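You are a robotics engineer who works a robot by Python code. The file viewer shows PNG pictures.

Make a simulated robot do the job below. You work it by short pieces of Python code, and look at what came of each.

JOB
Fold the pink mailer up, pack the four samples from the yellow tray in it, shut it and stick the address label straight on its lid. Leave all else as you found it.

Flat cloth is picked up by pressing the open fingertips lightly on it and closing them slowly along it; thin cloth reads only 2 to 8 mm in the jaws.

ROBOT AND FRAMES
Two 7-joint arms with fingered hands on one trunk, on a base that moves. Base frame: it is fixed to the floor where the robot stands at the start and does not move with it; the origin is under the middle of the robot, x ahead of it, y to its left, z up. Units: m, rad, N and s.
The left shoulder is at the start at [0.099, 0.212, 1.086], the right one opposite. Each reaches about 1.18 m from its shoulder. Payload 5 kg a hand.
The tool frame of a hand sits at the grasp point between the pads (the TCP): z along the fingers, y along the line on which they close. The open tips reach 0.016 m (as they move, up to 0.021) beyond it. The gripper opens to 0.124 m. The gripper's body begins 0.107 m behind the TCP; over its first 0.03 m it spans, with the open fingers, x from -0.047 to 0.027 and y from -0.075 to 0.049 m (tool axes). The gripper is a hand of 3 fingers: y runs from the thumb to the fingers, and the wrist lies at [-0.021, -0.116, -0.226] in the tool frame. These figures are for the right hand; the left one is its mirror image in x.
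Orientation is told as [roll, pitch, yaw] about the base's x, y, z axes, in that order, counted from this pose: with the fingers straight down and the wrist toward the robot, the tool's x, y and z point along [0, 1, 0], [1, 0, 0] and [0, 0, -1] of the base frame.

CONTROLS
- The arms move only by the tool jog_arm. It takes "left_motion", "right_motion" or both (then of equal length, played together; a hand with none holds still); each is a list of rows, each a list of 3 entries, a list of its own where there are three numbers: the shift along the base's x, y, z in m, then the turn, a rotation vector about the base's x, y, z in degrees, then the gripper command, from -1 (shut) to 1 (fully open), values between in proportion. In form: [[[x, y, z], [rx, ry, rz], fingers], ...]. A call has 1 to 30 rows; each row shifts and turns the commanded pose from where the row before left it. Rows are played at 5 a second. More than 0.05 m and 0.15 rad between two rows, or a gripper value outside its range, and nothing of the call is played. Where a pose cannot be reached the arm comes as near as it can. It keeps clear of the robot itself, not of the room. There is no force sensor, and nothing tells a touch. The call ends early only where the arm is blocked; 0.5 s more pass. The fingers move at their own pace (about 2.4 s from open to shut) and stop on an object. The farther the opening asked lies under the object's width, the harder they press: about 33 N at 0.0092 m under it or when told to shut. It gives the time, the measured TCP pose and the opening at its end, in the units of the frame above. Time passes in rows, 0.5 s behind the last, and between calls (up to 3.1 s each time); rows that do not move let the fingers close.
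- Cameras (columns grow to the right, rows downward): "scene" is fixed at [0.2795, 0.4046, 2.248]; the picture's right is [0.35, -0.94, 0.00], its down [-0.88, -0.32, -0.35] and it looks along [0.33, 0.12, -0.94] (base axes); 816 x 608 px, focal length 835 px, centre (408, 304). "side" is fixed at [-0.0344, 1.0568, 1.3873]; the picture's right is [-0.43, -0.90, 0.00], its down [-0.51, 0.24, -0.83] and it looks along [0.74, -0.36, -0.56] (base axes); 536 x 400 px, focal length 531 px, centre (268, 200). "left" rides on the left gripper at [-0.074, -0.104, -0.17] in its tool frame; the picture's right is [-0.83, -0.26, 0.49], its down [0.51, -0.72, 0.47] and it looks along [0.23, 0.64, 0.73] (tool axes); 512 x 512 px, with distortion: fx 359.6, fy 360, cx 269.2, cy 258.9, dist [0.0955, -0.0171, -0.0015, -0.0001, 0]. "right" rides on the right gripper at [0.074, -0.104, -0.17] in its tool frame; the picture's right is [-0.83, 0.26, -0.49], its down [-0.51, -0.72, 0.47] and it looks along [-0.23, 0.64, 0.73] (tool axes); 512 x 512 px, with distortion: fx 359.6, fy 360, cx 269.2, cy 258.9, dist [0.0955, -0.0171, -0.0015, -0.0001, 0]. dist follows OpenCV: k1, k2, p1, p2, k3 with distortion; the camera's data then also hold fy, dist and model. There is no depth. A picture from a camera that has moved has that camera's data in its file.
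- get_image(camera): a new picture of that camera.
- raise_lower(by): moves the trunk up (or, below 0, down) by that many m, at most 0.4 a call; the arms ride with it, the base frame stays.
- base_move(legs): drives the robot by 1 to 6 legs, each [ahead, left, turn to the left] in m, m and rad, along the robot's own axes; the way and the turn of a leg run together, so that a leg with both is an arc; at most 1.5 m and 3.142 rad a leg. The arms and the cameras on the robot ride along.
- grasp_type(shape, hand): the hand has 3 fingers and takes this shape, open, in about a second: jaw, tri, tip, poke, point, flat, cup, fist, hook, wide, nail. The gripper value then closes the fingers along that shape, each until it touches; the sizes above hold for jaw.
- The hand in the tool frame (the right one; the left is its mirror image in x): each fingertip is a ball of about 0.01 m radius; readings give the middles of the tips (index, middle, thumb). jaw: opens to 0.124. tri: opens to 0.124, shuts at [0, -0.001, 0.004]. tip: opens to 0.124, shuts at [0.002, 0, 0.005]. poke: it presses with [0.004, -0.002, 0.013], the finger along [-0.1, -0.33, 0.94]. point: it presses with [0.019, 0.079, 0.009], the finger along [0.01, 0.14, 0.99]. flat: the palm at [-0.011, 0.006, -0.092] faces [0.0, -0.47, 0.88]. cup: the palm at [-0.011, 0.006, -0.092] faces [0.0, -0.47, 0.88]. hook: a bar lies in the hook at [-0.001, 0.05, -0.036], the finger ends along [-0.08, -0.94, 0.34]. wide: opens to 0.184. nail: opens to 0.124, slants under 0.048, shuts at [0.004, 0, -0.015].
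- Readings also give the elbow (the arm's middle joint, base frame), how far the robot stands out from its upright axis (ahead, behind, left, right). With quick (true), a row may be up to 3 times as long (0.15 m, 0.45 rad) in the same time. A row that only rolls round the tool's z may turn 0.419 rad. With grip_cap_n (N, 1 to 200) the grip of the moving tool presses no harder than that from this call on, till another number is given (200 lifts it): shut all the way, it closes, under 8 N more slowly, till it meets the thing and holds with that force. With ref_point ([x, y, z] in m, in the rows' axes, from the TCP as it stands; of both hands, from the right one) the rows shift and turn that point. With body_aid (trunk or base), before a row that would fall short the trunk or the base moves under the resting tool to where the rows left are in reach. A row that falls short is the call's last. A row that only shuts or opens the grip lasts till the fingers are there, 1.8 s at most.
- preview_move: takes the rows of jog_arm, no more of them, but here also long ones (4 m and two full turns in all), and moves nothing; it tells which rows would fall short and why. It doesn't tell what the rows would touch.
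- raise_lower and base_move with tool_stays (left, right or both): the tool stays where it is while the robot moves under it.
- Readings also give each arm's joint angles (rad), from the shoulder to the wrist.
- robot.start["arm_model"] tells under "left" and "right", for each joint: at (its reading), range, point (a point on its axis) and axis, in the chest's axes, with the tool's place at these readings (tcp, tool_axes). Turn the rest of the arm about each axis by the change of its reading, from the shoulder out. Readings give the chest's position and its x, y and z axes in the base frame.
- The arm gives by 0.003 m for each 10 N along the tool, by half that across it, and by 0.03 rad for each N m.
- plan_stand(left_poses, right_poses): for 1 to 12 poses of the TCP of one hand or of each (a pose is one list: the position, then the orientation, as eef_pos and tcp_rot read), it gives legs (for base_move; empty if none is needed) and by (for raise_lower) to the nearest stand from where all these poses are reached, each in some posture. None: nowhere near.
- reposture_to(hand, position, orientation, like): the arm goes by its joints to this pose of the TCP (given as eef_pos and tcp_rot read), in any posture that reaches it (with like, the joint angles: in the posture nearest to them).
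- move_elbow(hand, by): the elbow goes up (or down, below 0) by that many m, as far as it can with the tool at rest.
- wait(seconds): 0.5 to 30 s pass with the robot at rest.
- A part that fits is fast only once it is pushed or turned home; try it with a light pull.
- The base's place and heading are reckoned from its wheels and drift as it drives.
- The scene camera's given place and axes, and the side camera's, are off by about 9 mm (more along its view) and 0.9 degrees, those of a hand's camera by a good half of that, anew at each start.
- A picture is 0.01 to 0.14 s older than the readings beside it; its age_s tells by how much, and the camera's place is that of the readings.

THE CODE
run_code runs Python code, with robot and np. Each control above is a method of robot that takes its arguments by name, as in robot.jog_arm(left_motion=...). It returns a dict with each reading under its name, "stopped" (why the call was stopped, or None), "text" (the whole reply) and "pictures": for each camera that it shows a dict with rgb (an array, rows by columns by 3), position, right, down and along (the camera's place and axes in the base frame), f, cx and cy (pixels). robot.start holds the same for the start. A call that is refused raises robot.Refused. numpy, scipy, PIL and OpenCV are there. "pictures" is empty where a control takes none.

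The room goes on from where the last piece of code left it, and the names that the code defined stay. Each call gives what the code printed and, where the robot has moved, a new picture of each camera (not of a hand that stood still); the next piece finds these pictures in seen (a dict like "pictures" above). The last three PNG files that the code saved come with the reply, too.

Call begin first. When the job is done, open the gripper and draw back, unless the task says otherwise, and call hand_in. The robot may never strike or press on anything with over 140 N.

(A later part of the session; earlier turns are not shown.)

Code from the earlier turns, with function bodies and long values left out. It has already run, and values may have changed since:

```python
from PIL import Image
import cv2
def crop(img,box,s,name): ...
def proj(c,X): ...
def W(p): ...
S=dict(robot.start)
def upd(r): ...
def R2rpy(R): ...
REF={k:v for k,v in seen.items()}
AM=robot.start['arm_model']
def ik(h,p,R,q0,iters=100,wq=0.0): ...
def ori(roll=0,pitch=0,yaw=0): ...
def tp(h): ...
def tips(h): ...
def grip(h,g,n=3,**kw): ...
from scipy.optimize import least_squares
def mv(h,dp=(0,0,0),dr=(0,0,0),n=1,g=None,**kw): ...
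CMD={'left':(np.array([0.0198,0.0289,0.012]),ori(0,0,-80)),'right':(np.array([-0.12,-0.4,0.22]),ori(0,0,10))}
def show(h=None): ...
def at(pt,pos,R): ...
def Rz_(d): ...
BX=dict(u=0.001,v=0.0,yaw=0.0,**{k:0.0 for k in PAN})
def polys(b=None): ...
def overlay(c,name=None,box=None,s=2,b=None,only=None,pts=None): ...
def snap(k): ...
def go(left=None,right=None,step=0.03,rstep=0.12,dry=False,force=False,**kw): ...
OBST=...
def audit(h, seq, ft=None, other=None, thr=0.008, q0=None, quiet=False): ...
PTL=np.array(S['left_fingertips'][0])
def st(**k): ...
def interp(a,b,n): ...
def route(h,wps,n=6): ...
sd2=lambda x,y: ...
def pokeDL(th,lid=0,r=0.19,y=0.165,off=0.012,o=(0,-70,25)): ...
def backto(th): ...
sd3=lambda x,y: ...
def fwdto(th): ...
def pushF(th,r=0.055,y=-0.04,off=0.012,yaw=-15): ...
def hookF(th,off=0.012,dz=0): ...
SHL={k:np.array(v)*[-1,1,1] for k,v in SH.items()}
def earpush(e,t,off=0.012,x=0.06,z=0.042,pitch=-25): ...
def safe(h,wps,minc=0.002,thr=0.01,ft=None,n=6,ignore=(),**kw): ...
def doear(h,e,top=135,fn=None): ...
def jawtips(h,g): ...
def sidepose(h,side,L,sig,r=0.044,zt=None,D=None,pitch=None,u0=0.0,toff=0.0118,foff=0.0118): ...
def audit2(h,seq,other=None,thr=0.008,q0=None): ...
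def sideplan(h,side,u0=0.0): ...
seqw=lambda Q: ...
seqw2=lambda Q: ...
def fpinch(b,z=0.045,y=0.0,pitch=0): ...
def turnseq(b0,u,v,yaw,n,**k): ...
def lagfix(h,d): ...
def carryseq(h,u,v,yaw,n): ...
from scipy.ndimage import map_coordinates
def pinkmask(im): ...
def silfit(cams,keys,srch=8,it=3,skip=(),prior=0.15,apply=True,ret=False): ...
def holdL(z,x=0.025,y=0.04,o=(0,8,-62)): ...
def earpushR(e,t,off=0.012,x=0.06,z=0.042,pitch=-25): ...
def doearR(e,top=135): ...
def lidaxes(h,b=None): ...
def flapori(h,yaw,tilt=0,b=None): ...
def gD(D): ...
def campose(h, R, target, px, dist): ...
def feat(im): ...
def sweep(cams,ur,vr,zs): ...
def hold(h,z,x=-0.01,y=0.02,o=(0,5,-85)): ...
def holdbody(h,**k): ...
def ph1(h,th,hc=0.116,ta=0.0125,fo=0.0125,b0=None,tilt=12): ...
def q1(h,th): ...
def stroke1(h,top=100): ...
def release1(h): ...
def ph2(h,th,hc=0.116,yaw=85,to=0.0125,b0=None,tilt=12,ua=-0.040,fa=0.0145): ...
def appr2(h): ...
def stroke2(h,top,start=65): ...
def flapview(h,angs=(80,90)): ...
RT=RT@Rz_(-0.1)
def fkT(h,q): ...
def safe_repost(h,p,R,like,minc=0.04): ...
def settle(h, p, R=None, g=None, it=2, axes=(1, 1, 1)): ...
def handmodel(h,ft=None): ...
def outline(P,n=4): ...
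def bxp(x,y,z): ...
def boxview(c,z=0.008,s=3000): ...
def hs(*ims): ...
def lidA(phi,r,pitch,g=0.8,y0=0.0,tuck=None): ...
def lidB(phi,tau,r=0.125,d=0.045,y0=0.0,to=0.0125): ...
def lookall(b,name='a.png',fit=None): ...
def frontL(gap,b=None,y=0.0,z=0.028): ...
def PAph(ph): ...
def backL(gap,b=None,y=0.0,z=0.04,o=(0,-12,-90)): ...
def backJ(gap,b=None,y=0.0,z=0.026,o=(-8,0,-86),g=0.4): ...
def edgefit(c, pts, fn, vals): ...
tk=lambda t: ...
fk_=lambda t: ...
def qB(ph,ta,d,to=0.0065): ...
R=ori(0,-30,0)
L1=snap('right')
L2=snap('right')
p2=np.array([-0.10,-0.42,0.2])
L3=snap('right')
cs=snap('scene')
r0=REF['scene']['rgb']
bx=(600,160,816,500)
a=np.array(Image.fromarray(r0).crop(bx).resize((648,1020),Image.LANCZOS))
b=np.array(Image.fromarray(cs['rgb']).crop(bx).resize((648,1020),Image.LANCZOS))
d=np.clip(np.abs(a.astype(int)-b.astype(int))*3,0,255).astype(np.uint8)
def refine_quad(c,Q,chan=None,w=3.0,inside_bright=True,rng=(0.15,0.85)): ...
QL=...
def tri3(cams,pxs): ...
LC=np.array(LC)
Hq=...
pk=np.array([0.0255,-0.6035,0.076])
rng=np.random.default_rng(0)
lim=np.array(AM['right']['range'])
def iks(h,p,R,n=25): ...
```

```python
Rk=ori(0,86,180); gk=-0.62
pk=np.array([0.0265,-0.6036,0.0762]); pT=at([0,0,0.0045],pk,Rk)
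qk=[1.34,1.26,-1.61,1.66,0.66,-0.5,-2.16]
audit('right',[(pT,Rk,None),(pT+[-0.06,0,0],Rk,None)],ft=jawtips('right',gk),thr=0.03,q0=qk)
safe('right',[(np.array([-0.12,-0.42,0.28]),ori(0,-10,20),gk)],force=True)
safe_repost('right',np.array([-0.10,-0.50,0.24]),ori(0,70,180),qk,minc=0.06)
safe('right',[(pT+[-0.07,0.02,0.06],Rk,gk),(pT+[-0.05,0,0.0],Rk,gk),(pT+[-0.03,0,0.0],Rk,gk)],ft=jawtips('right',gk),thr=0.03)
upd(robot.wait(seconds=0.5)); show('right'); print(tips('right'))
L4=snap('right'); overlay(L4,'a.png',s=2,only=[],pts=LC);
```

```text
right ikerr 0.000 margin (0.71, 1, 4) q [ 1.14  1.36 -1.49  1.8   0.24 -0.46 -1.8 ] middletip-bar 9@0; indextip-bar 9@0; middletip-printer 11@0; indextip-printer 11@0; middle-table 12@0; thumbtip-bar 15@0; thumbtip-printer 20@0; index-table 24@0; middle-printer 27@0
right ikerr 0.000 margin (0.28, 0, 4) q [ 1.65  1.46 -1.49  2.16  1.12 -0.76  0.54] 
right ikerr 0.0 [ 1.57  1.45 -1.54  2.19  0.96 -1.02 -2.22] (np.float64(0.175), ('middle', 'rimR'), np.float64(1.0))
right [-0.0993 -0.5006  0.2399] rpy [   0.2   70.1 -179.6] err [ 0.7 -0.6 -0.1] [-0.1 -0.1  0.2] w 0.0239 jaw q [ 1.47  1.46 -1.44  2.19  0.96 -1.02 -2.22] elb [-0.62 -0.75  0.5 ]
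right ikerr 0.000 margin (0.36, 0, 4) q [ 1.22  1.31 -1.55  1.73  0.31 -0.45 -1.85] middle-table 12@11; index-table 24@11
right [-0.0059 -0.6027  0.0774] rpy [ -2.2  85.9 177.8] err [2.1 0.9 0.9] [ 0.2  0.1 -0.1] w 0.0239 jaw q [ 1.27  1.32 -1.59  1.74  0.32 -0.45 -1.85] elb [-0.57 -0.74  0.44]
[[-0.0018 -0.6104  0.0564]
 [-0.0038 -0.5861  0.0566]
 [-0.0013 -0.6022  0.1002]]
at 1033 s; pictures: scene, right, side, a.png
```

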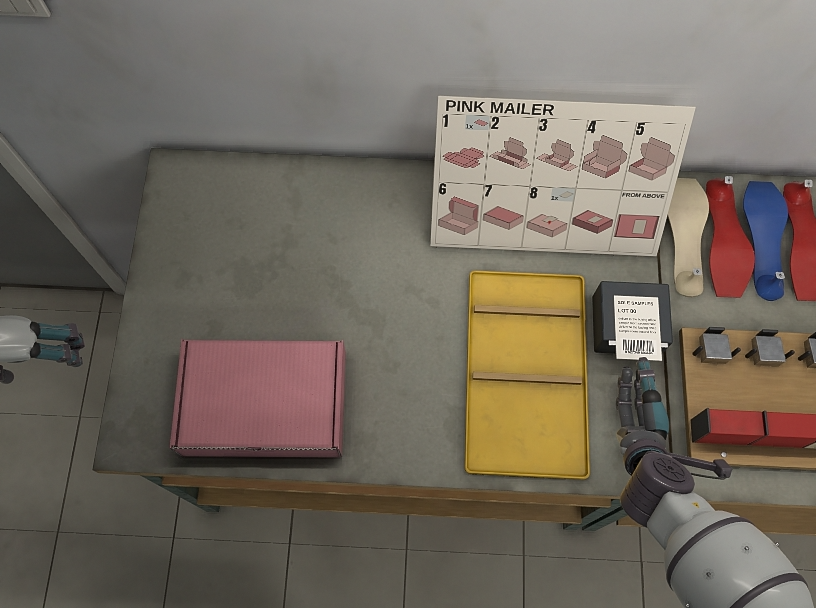

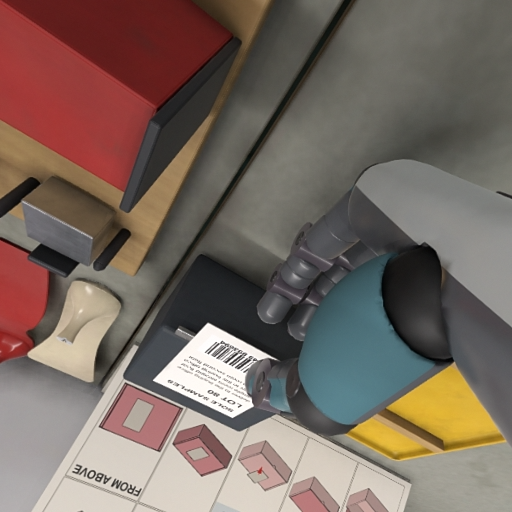

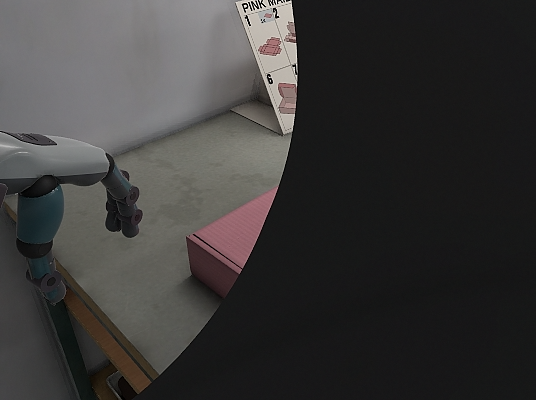

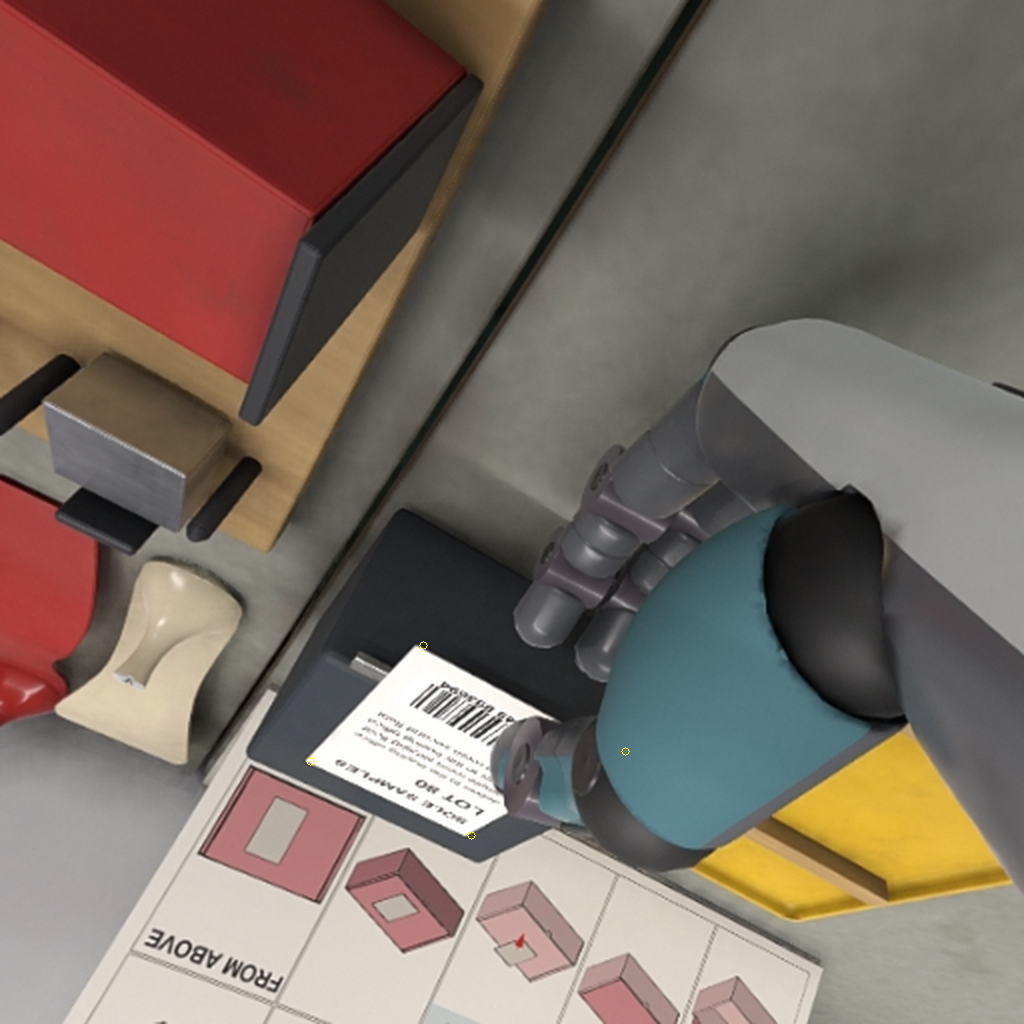

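```python
c=snap('right'); overlay(c,'a.png',s=2,only=[],pts=LC)
c2=snap('scene'); Image.fromarray(c2['rgb']).save('b.png')
```

```text
at 1033 s; pictures: a.png, b.png
```

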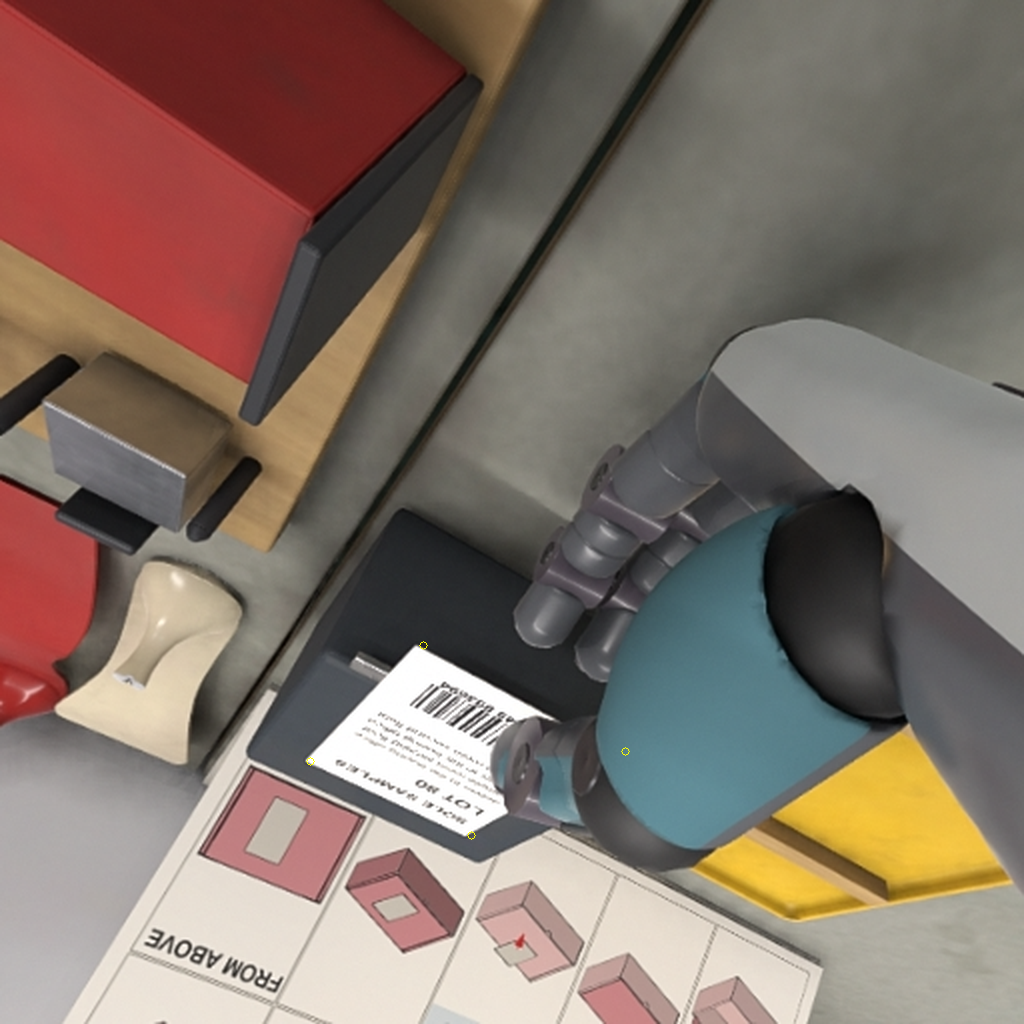

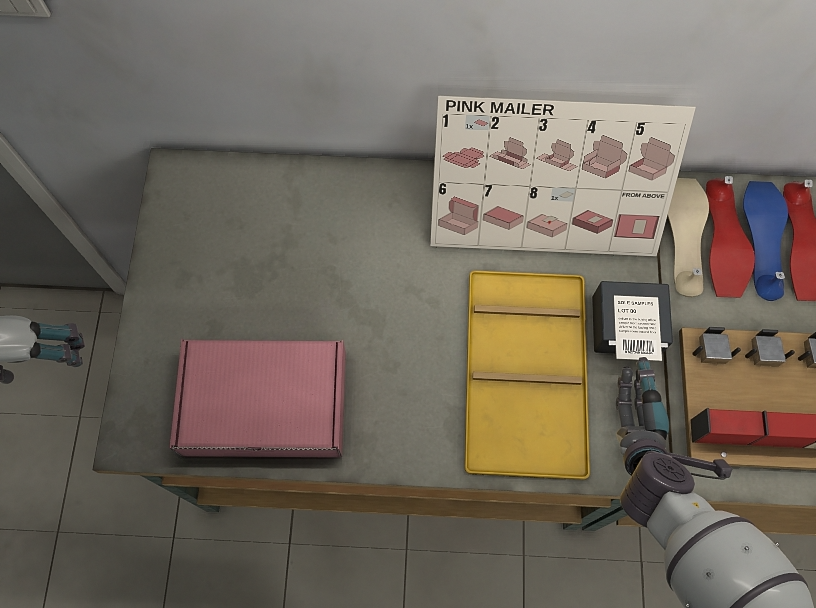

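```python
go(right=[(pT+np.array([-0.002,0,-0.0005]),Rk,gk,5)],force=True); show('right'); print(tips('right'))
c=snap('right'); overlay(c,'a.png',box=(120,240,400,480),s=4,only=[],pts=LC)
c2=snap('scene'); crop(c2['rgb'],(570,260,720,430),6,'b.png')
```

```text
right [ 0.0202 -0.6031  0.075 ] rpy [ -2.3  85.9 177.6] err [ 0.2  0.5 -1. ] [ 0.2  0.1 -0.1] w 0.0239 jaw q [ 1.3   1.28 -1.6   1.68  0.38 -0.44 -1.9 ] elb [-0.55 -0.73  0.43]
[[ 0.0243 -0.6108  0.054 ]
 [ 0.0224 -0.5865  0.0542]
 [ 0.0248 -0.6026  0.0978]]
at 1034 s; pictures: scene, right, side, a.png, b.png
```

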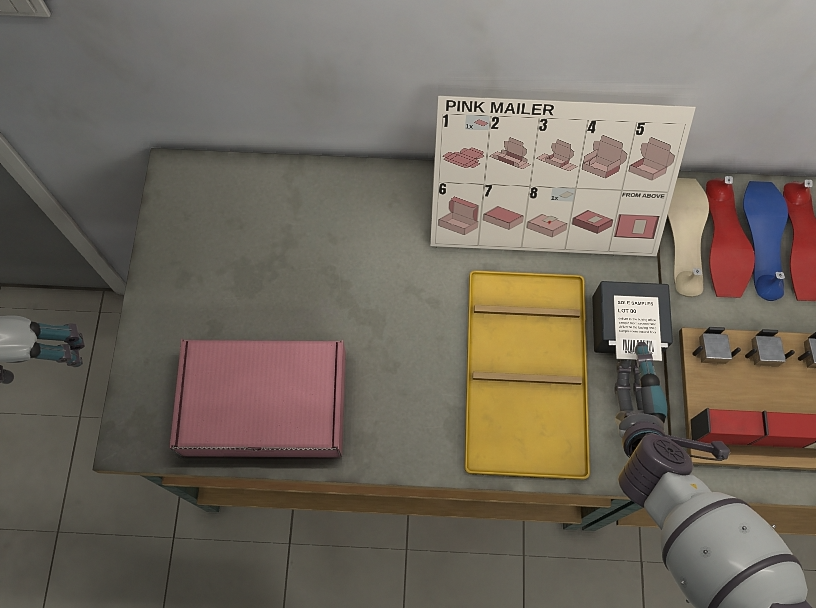

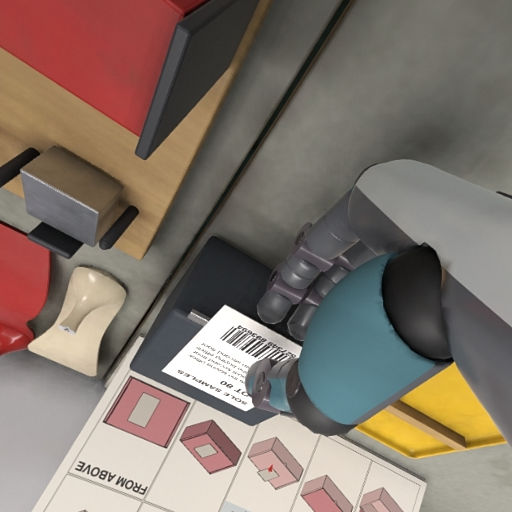

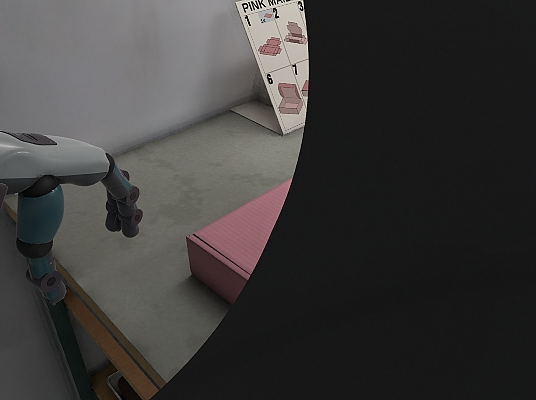

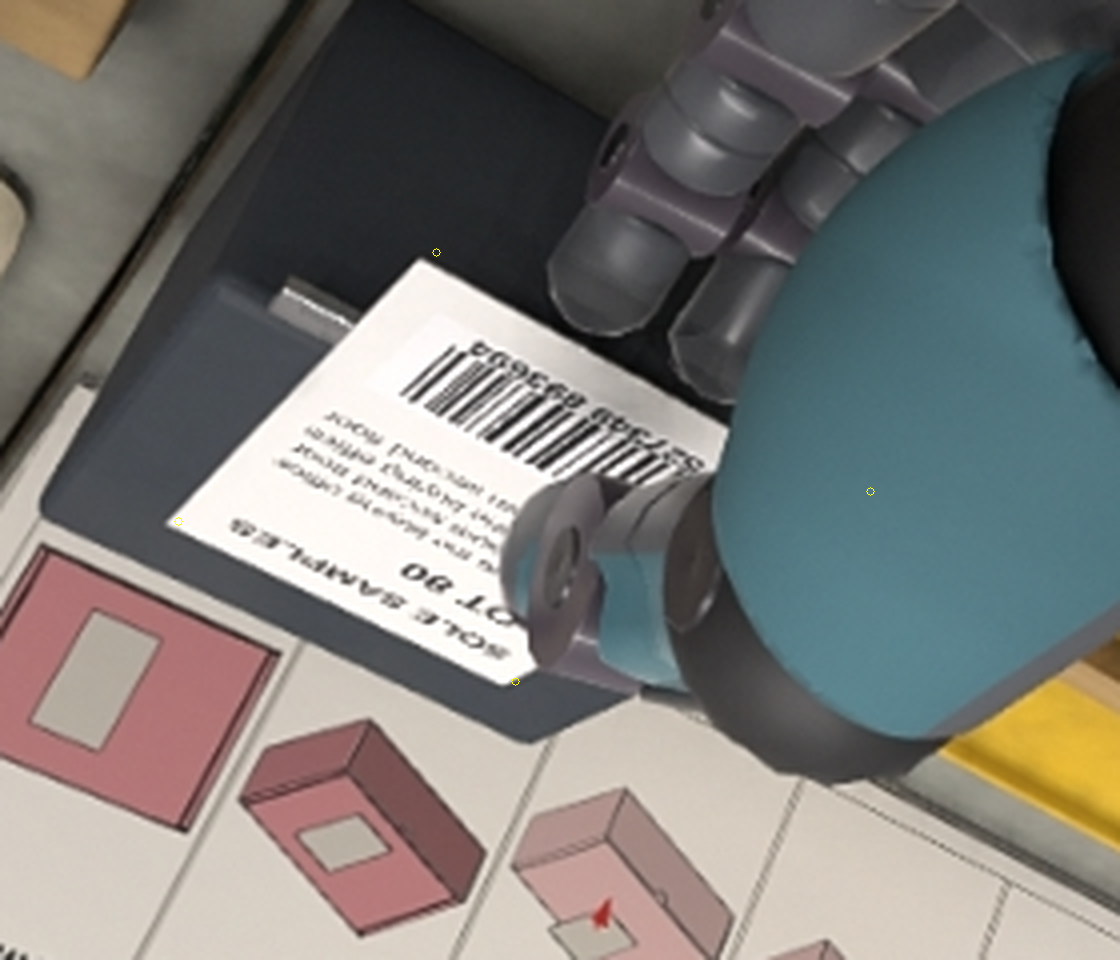

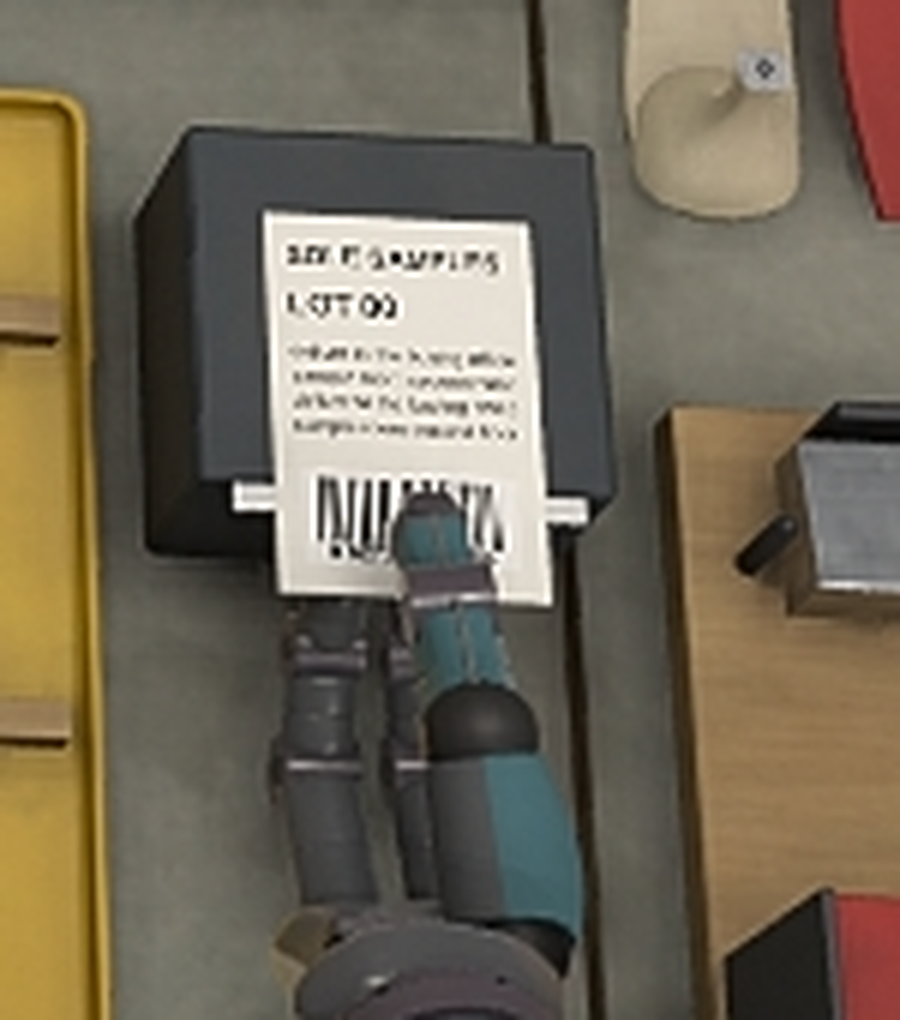

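```python
go(right=[(CMD['right'][0]+np.array([0.001,0,0.0005]),Rk,gk,2)],force=True); show('right')
grip('right',-0.85,3,grip_cap_n=25); show('right'); print(tips('right'))
grip('right',-1,4,grip_cap_n=25); show('right'); print(tips('right'))
c=snap('right'); overlay(c,'a.png',box=(120,240,400,480),s=4,only=[],pts=LC)
c2=snap('scene'); crop(c2['rgb'],(570,260,720,430),6,'b.png')
```

```text
right [ 0.0209 -0.6037  0.0779] rpy [ -2.5  85.8 177.6] err [-0.1 -0.1  1.4] [0.2 0.2 0.2] w 0.0239 jaw q [ 1.31  1.28 -1.6   1.68  0.38 -0.44 -1.9 ] elb [-0.55 -0.73  0.43]
right [ 0.021  -0.6035  0.0778] rpy [ -2.3  86.  177.8] err [0.  0.1 1.3] [ 0.2 -0.   0.1] w 0.0064 jaw q [ 1.31  1.28 -1.6   1.68  0.38 -0.44 -1.9 ] elb [-0.55 -0.73  0.43]
[[ 0.0253 -0.6121  0.0673]
 [ 0.0237 -0.588   0.0664]
 [ 0.0238 -0.604   0.0887]]
right [ 0.021  -0.6036  0.0778] rpy [ -2.3  86.  177.8] err [-0.  -0.   1.3] [ 0.2 -0.   0.2] w 0.0005 jaw q [ 1.31  1.28 -1.6   1.68  0.38 -0.44 -1.9 ] elb [-0.55 -0.73  0.43]
[[ 0.0253 -0.6112  0.0706]
 [ 0.0238 -0.5879  0.0707]
 [ 0.0245 -0.6028  0.0857]]
at 1038 s; pictures: scene, right, side, a.png, b.png
```

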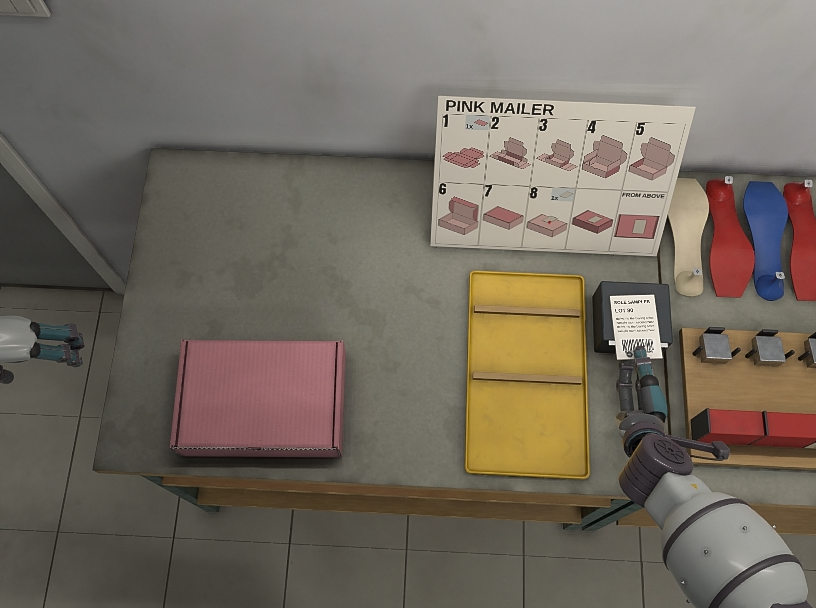

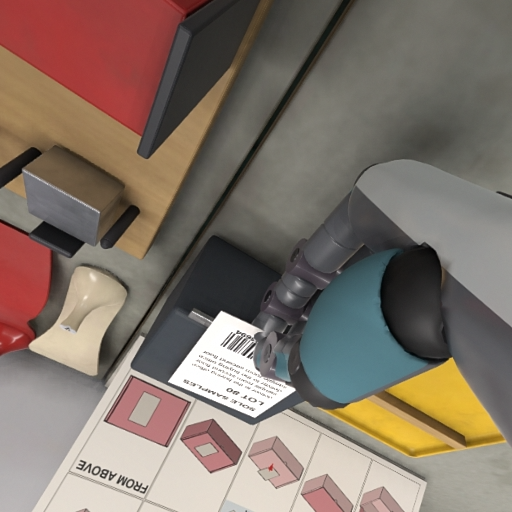

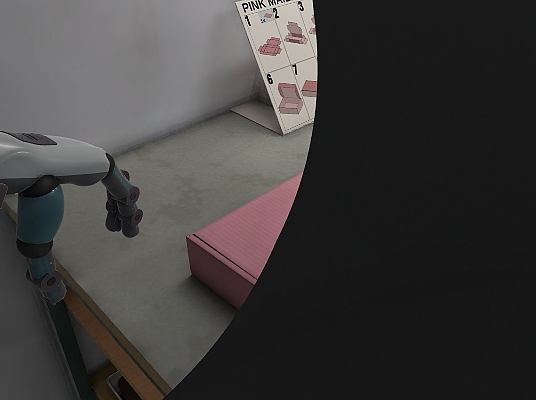

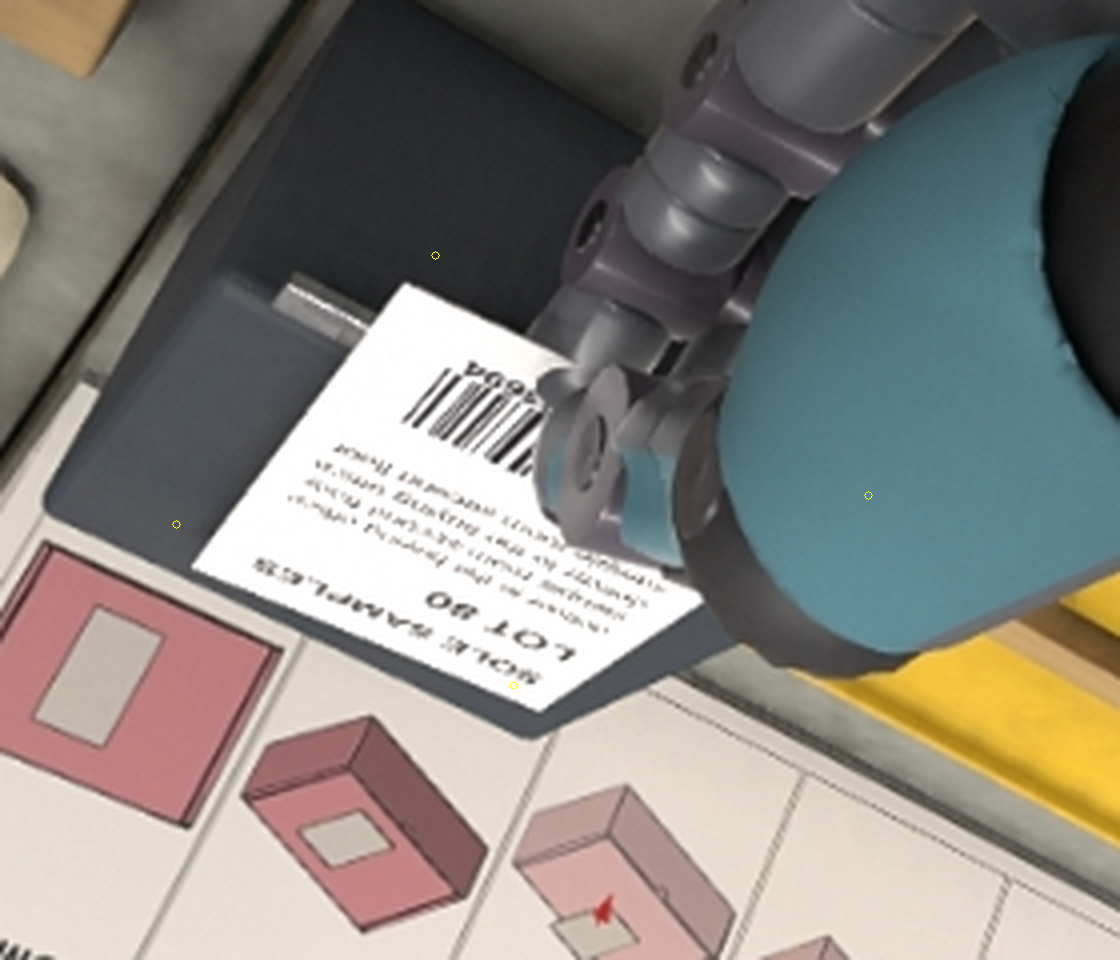

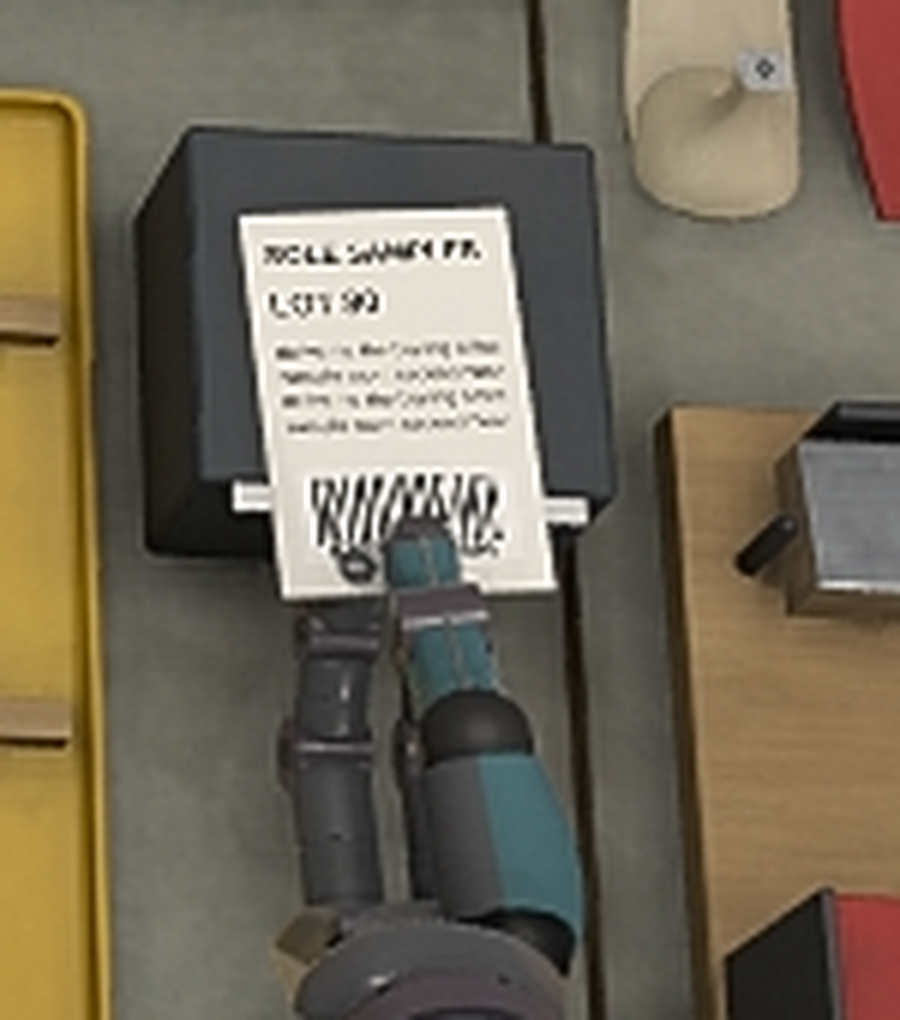

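```python
cA=snap('right')
mv('right',(-0.004,0,0.012),n=4); 
mv('right',(-0.015,0,0.03),n=5); show('right'); print(tips('right'))
c=snap('right'); overlay(c,'a.png',box=(120,240,400,480),s=4,only=[])
c2=snap('scene'); crop(c2['rgb'],(570,260,720,430),6,'b.png')
```

```text
right [ 0.0034 -0.6036  0.1177] rpy [ -2.5  85.7 177.7] err [ 1.4 -0.  -0.8] [0.2 0.3 0.2] w 0.0005 jaw q [ 1.35  1.35 -1.6   1.78  0.46 -0.48 -1.97] elb [-0.58 -0.74  0.46]
[[ 0.0077 -0.6112  0.1105]
 [ 0.0061 -0.5879  0.1106]
 [ 0.0069 -0.6029  0.1256]]
at 1040 s; pictures: scene, right, side, a.png, b.png
```

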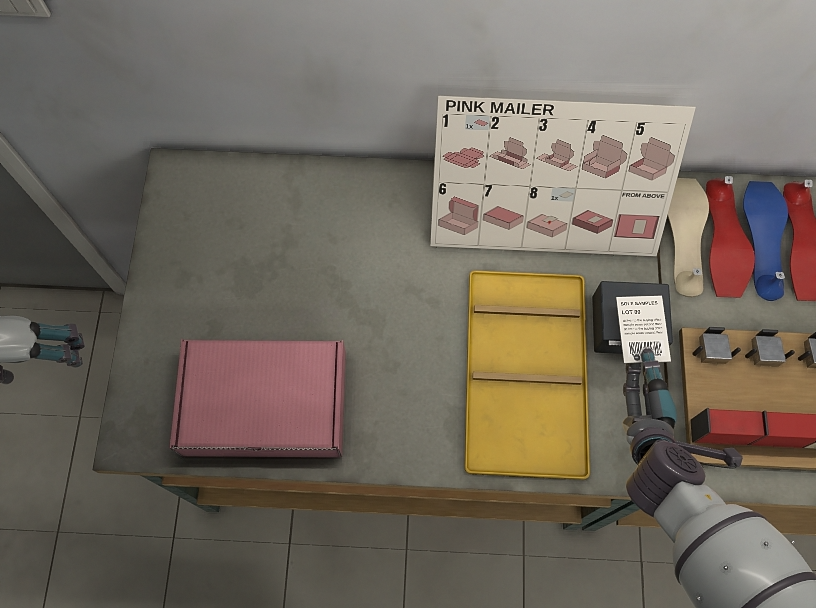

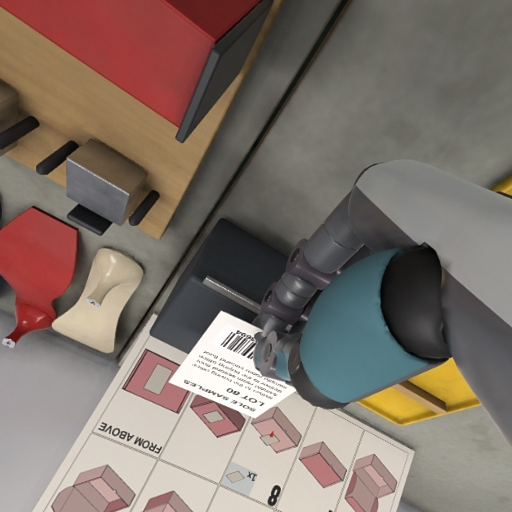

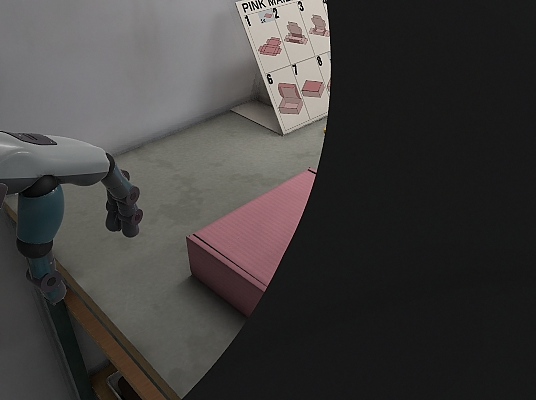

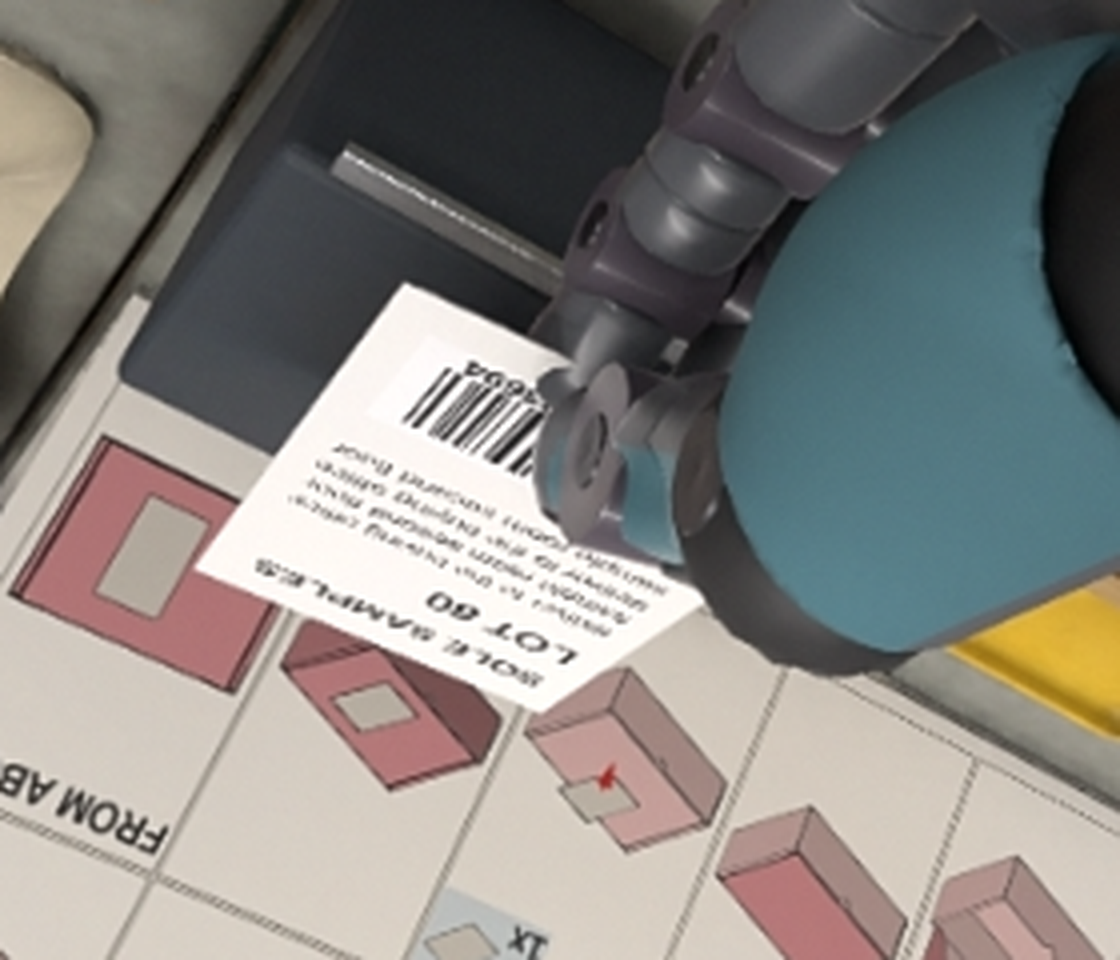

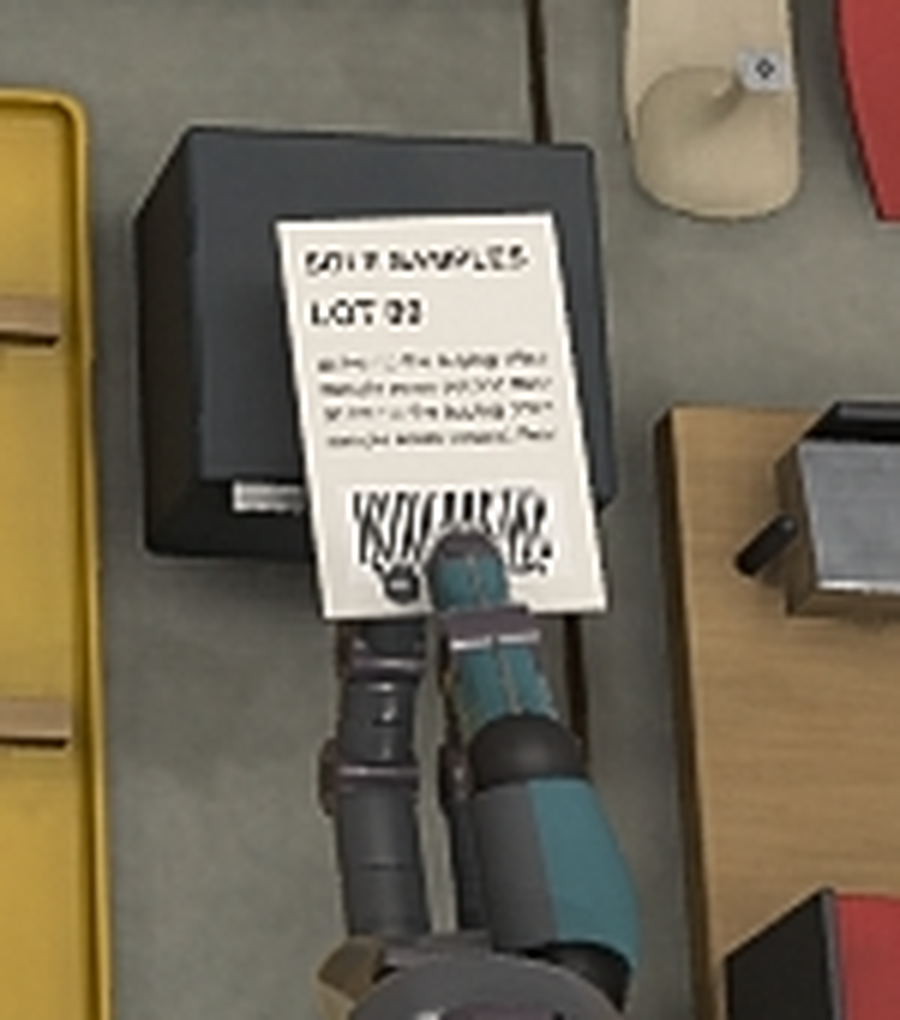

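```python
from scipy.spatial.transform import Rotation as Rot
LW,LH=0.076,0.114
# label frame: x along long side (toward far edge), y left, z up. corners: NL, FL, FR, NR
LQ=np.array([[-LH/2,LW/2,0],[LH/2,LW/2,0],[LH/2,-LW/2,0],[-LH/2,-LW/2,0]])
def whitemap(rgb): 
    return rgb.astype(float).min(2)
def labfit(cams,p0,R0,srch=5,it=4,free=(0,1,2,3,4,5),prior=0.02,verbose=True,thr=None):
    # fit label pose (table frame) to bright-edge observations
    p,R=np.array(p0),np.array(R0)
    GM=[whitemap(c['rgb']) for c in cams]
    for k in range(it):
        obs=[]
        for ci,(c,g) in enumerate(zip(cams,GM)):
            for i in range(4):
                A_,B_=LQ[i],LQ[(i+1)%4]
                for t in np.linspace(0.05,0.95,22):
                    q=A_+(B_-A_)*t; X=p+np.array([q,q+(B_-A_)*0.01,q*0.95])@R.T; uv=proj(c,W(X))
                    e=uv[1]-uv[0]; n=np.array([e[1],-e[0]])/np.linalg.norm(e); n*=np.sign(n@(uv[0]-uv[2]))
                    if not(8<uv[0,0]<g.shape[1]-8 and 8<uv[0,1]<g.shape[0]-8): continue
                    ss=np.arange(-srch,srch+.01,0.1); v=map_coordinates(g,[uv[0,1]+ss*n[1],uv[0,0]+ss*n[0]],order=3)
                    d=np.convolve(np.diff(v),np.ones(7)/7,'same'); j=np.argmin(d)
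                    if d[j]>-1.5 or j<4 or j>len(d)-5: continue
                    if v[max(0,j-14)]<(thr or 175): continue
                    obs.append((ci,q,uv[0]+(ss[j]+0.05)*n,n,np.linalg.norm(W(X[0])-c['position'])/c['f']*1000))
        def un(x):
            y=np.zeros(6); y[list(free)]=x
            return p+y[:3]*0.001, Rot.from_rotvec(np.radians(y[3:])).as_matrix()@R
        def res(x):
            p_,R_=un(x); r=[]
            for ci,c in enumerate(cams):
                o=[a for a in obs if a[0]==ci]
                if not o: continue
                uv=proj(c,W(p_+np.array([a[1] for a in o])@R_.T))
                r.append(((uv-np.array([a[2] for a in o]))*np.array([a[3] for a in o])).sum(1)*np.array([a[4] for a in o]))
            r.append(prior*x); return np.concatenate(r)
        o=least_squares(res,np.zeros(len(free)),loss='cauchy',f_scale=0.5); p,R=un(o.x); srch=max(2.5,srch*0.7)
    if verbose: print('lab',p.round(4),'ypr',Rot.from_matrix(R).as_euler('ZYX',degrees=True).round(2),'n',[sum(a[0]==i for a in obs) for i in range(len(cams))],'med %.2f'%np.median(np.abs(o.fun)))
    return p,R
def labov(c,p,R,s=4,m=25):
    X=p+LQ@R.T; uv=proj(c,W(X)); box=(int(max(0,uv[:,0].min()-m)),int(max(0,uv[:,1].min()-m)),int(min(c['rgb'].shape[1],uv[:,0].max()+m)),int(min(c['rgb'].shape[0],uv[:,1].max()+m)))
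    return overlay(c,None,box=box,s=s,only=[],pts=X)
from scipy.optimize import least_squares
# initial from corners
pxr=np.array([[196,571],[541,712],[405,284]])/4+[120,240]-0.5  # FR, FL, NR
pxs=np.array([[326,619],[277,223],[551,214],[606,610]])/6+[570,260]-0.5
def r0(x):
    R=Rot.from_rotvec(x[3:]).as_matrix(); X=x[:3]+LQ@R.T
    return np.r_[(proj(c,W(X[[2,1,3]]))-pxr).ravel()*0.7,(proj(c2,W(X))-pxs).ravel()*1.7]
o=least_squares(r0,[0.052,-0.6,0.12,0,0,0.06],x_scale=0.01); print(o.x,np.abs(o.fun).max())
lp,lR=o.x[:3],Rot.from_rotvec(o.x[3:]).as_matrix()
labfit([c],lp,lR); labfit([c2],lp,lR); lp,lR=labfit([c,c2],lp,lR)
p,R=tp('right'); LT=(R.T@(lp-p),R.T@lR); print(LT); print((tips('right')-lp)@lR)
Image.fromarray(hs(labov(c,lp,lR),labov(c2,lp,lR,6))).save('a.png')
```

```text
[ 0.0549 -0.6003  0.1197 -0.0368 -0.023   0.078 ] 2.392509693534373
lab [ 0.0568 -0.602   0.1201] ypr [ 4.32 -1.16 -0.96] n [62] med 0.04
lab [ 0.0524 -0.5978  0.1243] ypr [ 4.36 -1.01 -1.38] n [78] med 0.24
lab [ 0.0535 -0.5986  0.1216] ypr [ 4.33 -0.86 -1.28] n [28, 78] med 0.14
(array([-0.0049, -0.0075,  0.0497]), array([[-0.0728, -0.9971, -0.0244],
       [-0.0891,  0.0308, -0.9955],
       [ 0.9934, -0.0703, -0.0911]]))
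[[-0.0468 -0.0088 -0.0106]
 [-0.0466  0.0145 -0.01  ]
 [-0.0467 -0.0008  0.0047]]
at 1040 s; pictures: a.png
```

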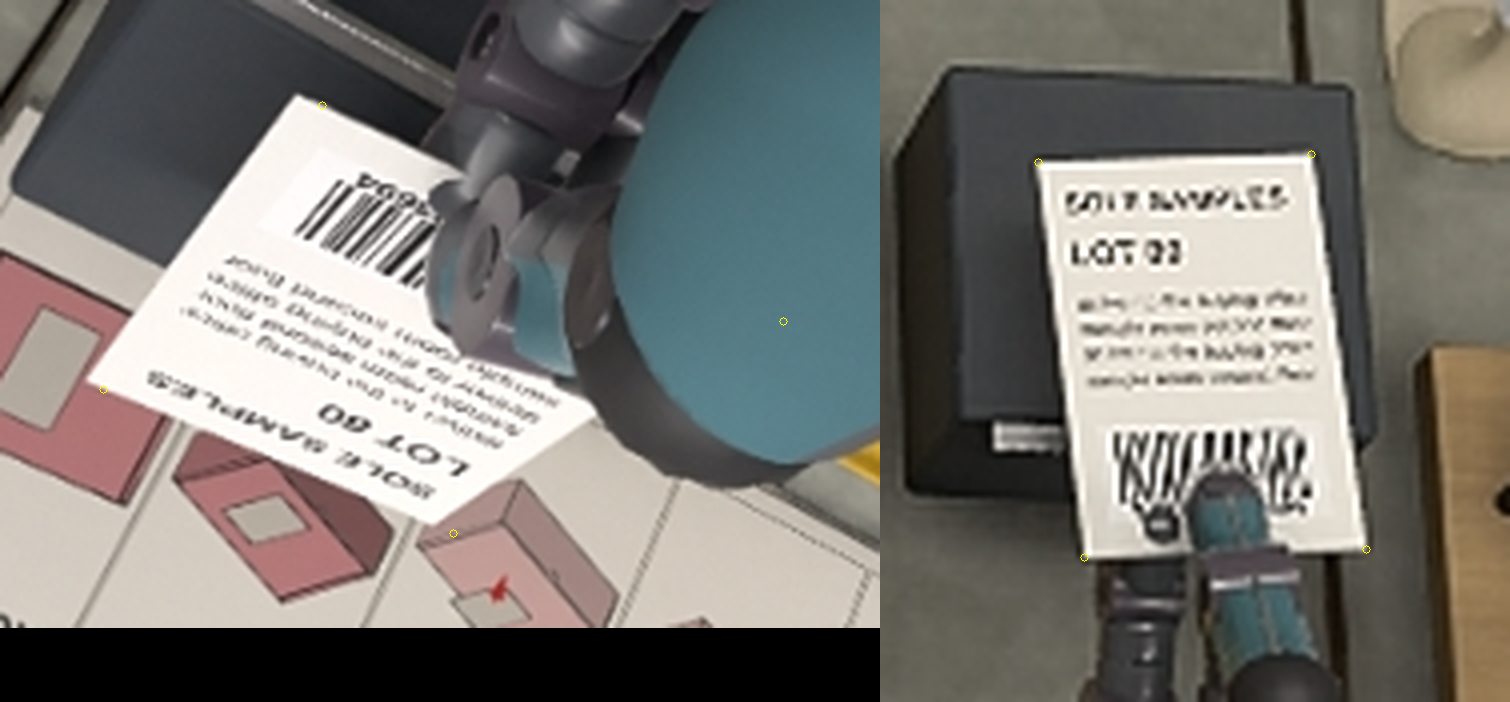

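```python
lp,lR=labfit([c],lp,lR); p,R=tp('right'); LT=(R.T@(lp-p),R.T@lR); print((tips('right')-lp)@lR)
PL=polys(); print(PL['lid'].round(4))
def Ry_(d): return Rot.from_euler('y',d,degrees=True).as_matrix()
def lidz(x): 
    P=polys()['lid']; A=np.c_[(P[:,:2]-[BX['u'],BX['v']])@Rz_(BX['yaw'])[:2,0],np.ones(len(P))]; k=np.linalg.lstsq(A,P[:,2],rcond=None)[0]; return k[0]*x+k[1]
print([round(lidz(x),4) for x in(-0.09,-0.057,0,0.057,0.09)])
LY=-0.023
def labpose(th,h=0.0,dx=0,dy=0,dyaw=0,z0=0.0755):
    Rl=Rz_(BX['yaw']+dyaw)@Ry_(th); pf=bxp(0.057+dx,LY+dy,z0+h); pl=pf-Rl@np.array([LH/2,0,0])
    Rh=Rl@LT[1].T; return pl-Rh@LT[0],Rh
ftR=np.array(S['right_fingertips']); print(ftR)
for th in (22,24,26,28,30):
    p,R=labpose(th); print(th,p.round(4),np.degrees(R2rpy(R)).round(1))
    audit('right',[(p,R,BX)],ft=ftR,thr=0.02,q0=[1.5,1.2,-1.6,1.7,0.3,-0.4,-1.9])
    audit('right',[(p,R,BX)],ft=jawtips('right',-0.8),thr=0.02,q0=[1.5,1.2,-1.6,1.7,0.3,-0.4,-1.9])
print(PTL,SHL.keys())
```

```text
lab [ 0.0789 -0.5887  0.1078] ypr [ 1.54 -4.32 -2.13] n [42] med 0.07
[[-0.0714 -0.0209  0.0073]
 [-0.0723  0.0024  0.0083]
 [-0.0708 -0.0131  0.0227]]
[[ 0.022  -0.0882  0.074 ]
 [-0.1569 -0.095   0.0709]
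 [-0.1663  0.1528  0.0709]
 [ 0.0125  0.1596  0.074 ]]
[np.float64(0.0708), np.float64(0.0714), np.float64(0.0723), np.float64(0.0733), np.float64(0.0739)]
[[ 0.0076  0.0069  0.0048]
 [-0.0157  0.007   0.0033]
 [-0.0008 -0.0081  0.0029]]
22 [-0.134  -0.0066  0.1389] [ -3.   59.3 177.5]
right ikerr 0.000 margin (0.45, 0, 6) q [ 1.51  0.41 -1.6   2.03  0.84 -1.56 -1.49] 
right ikerr 0.000 margin (0.45, 0, 6) q [ 1.51  0.41 -1.6   2.03  0.84 -1.56 -1.49] 
24 [-0.1317 -0.0065  0.143 ] [ -2.7  57.3 177.7]
right ikerr 0.000 margin (0.46, 0, 6) q [ 1.53  0.41 -1.6   2.01  0.89 -1.55 -1.5 ] 
right ikerr 0.000 margin (0.46, 0, 6) q [ 1.53  0.41 -1.6   2.01  0.89 -1.55 -1.5 ] 
26 [-0.1293 -0.0064  0.1469] [ -2.4  55.3 178. ]
right ikerr 0.000 margin (0.47, 0, 6) q [ 1.56  0.41 -1.61  1.99  0.95 -1.53 -1.52] 
right ikerr 0.000 margin (0.47, 0, 6) q [ 1.56  0.41 -1.61  1.99  0.95 -1.53 -1.52] 
28 [-0.1267 -0.0063  0.1508] [ -2.2  53.3 178.2]
right ikerr 0.000 margin (0.48, 0, 6) q [ 1.58  0.41 -1.61  1.98  1.01 -1.52 -1.53] 
right ikerr 0.000 margin (0.48, 0, 6) q [ 1.58  0.41 -1.61  1.98  1.01 -1.52 -1.53] 
30 [-0.1241 -0.0062  0.1546] [ -2.   51.3 178.3]
right ikerr 0.000 margin (0.5, 0, 6) q [ 1.6   0.4  -1.61  1.96  1.07 -1.51 -1.55] 
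right ikerr 0.000 margin (0.5, 0, 6) q [ 1.6   0.4  -1.61  1.96  1.07 -1.51 -1.55] 
[-0.0188  0.0771  0.0003] dict_keys(['jaw', 'point', 'poke', 'flat', 'hook', 'fist'])
at 1040 s; pictures: none, as the robot has not moved
```

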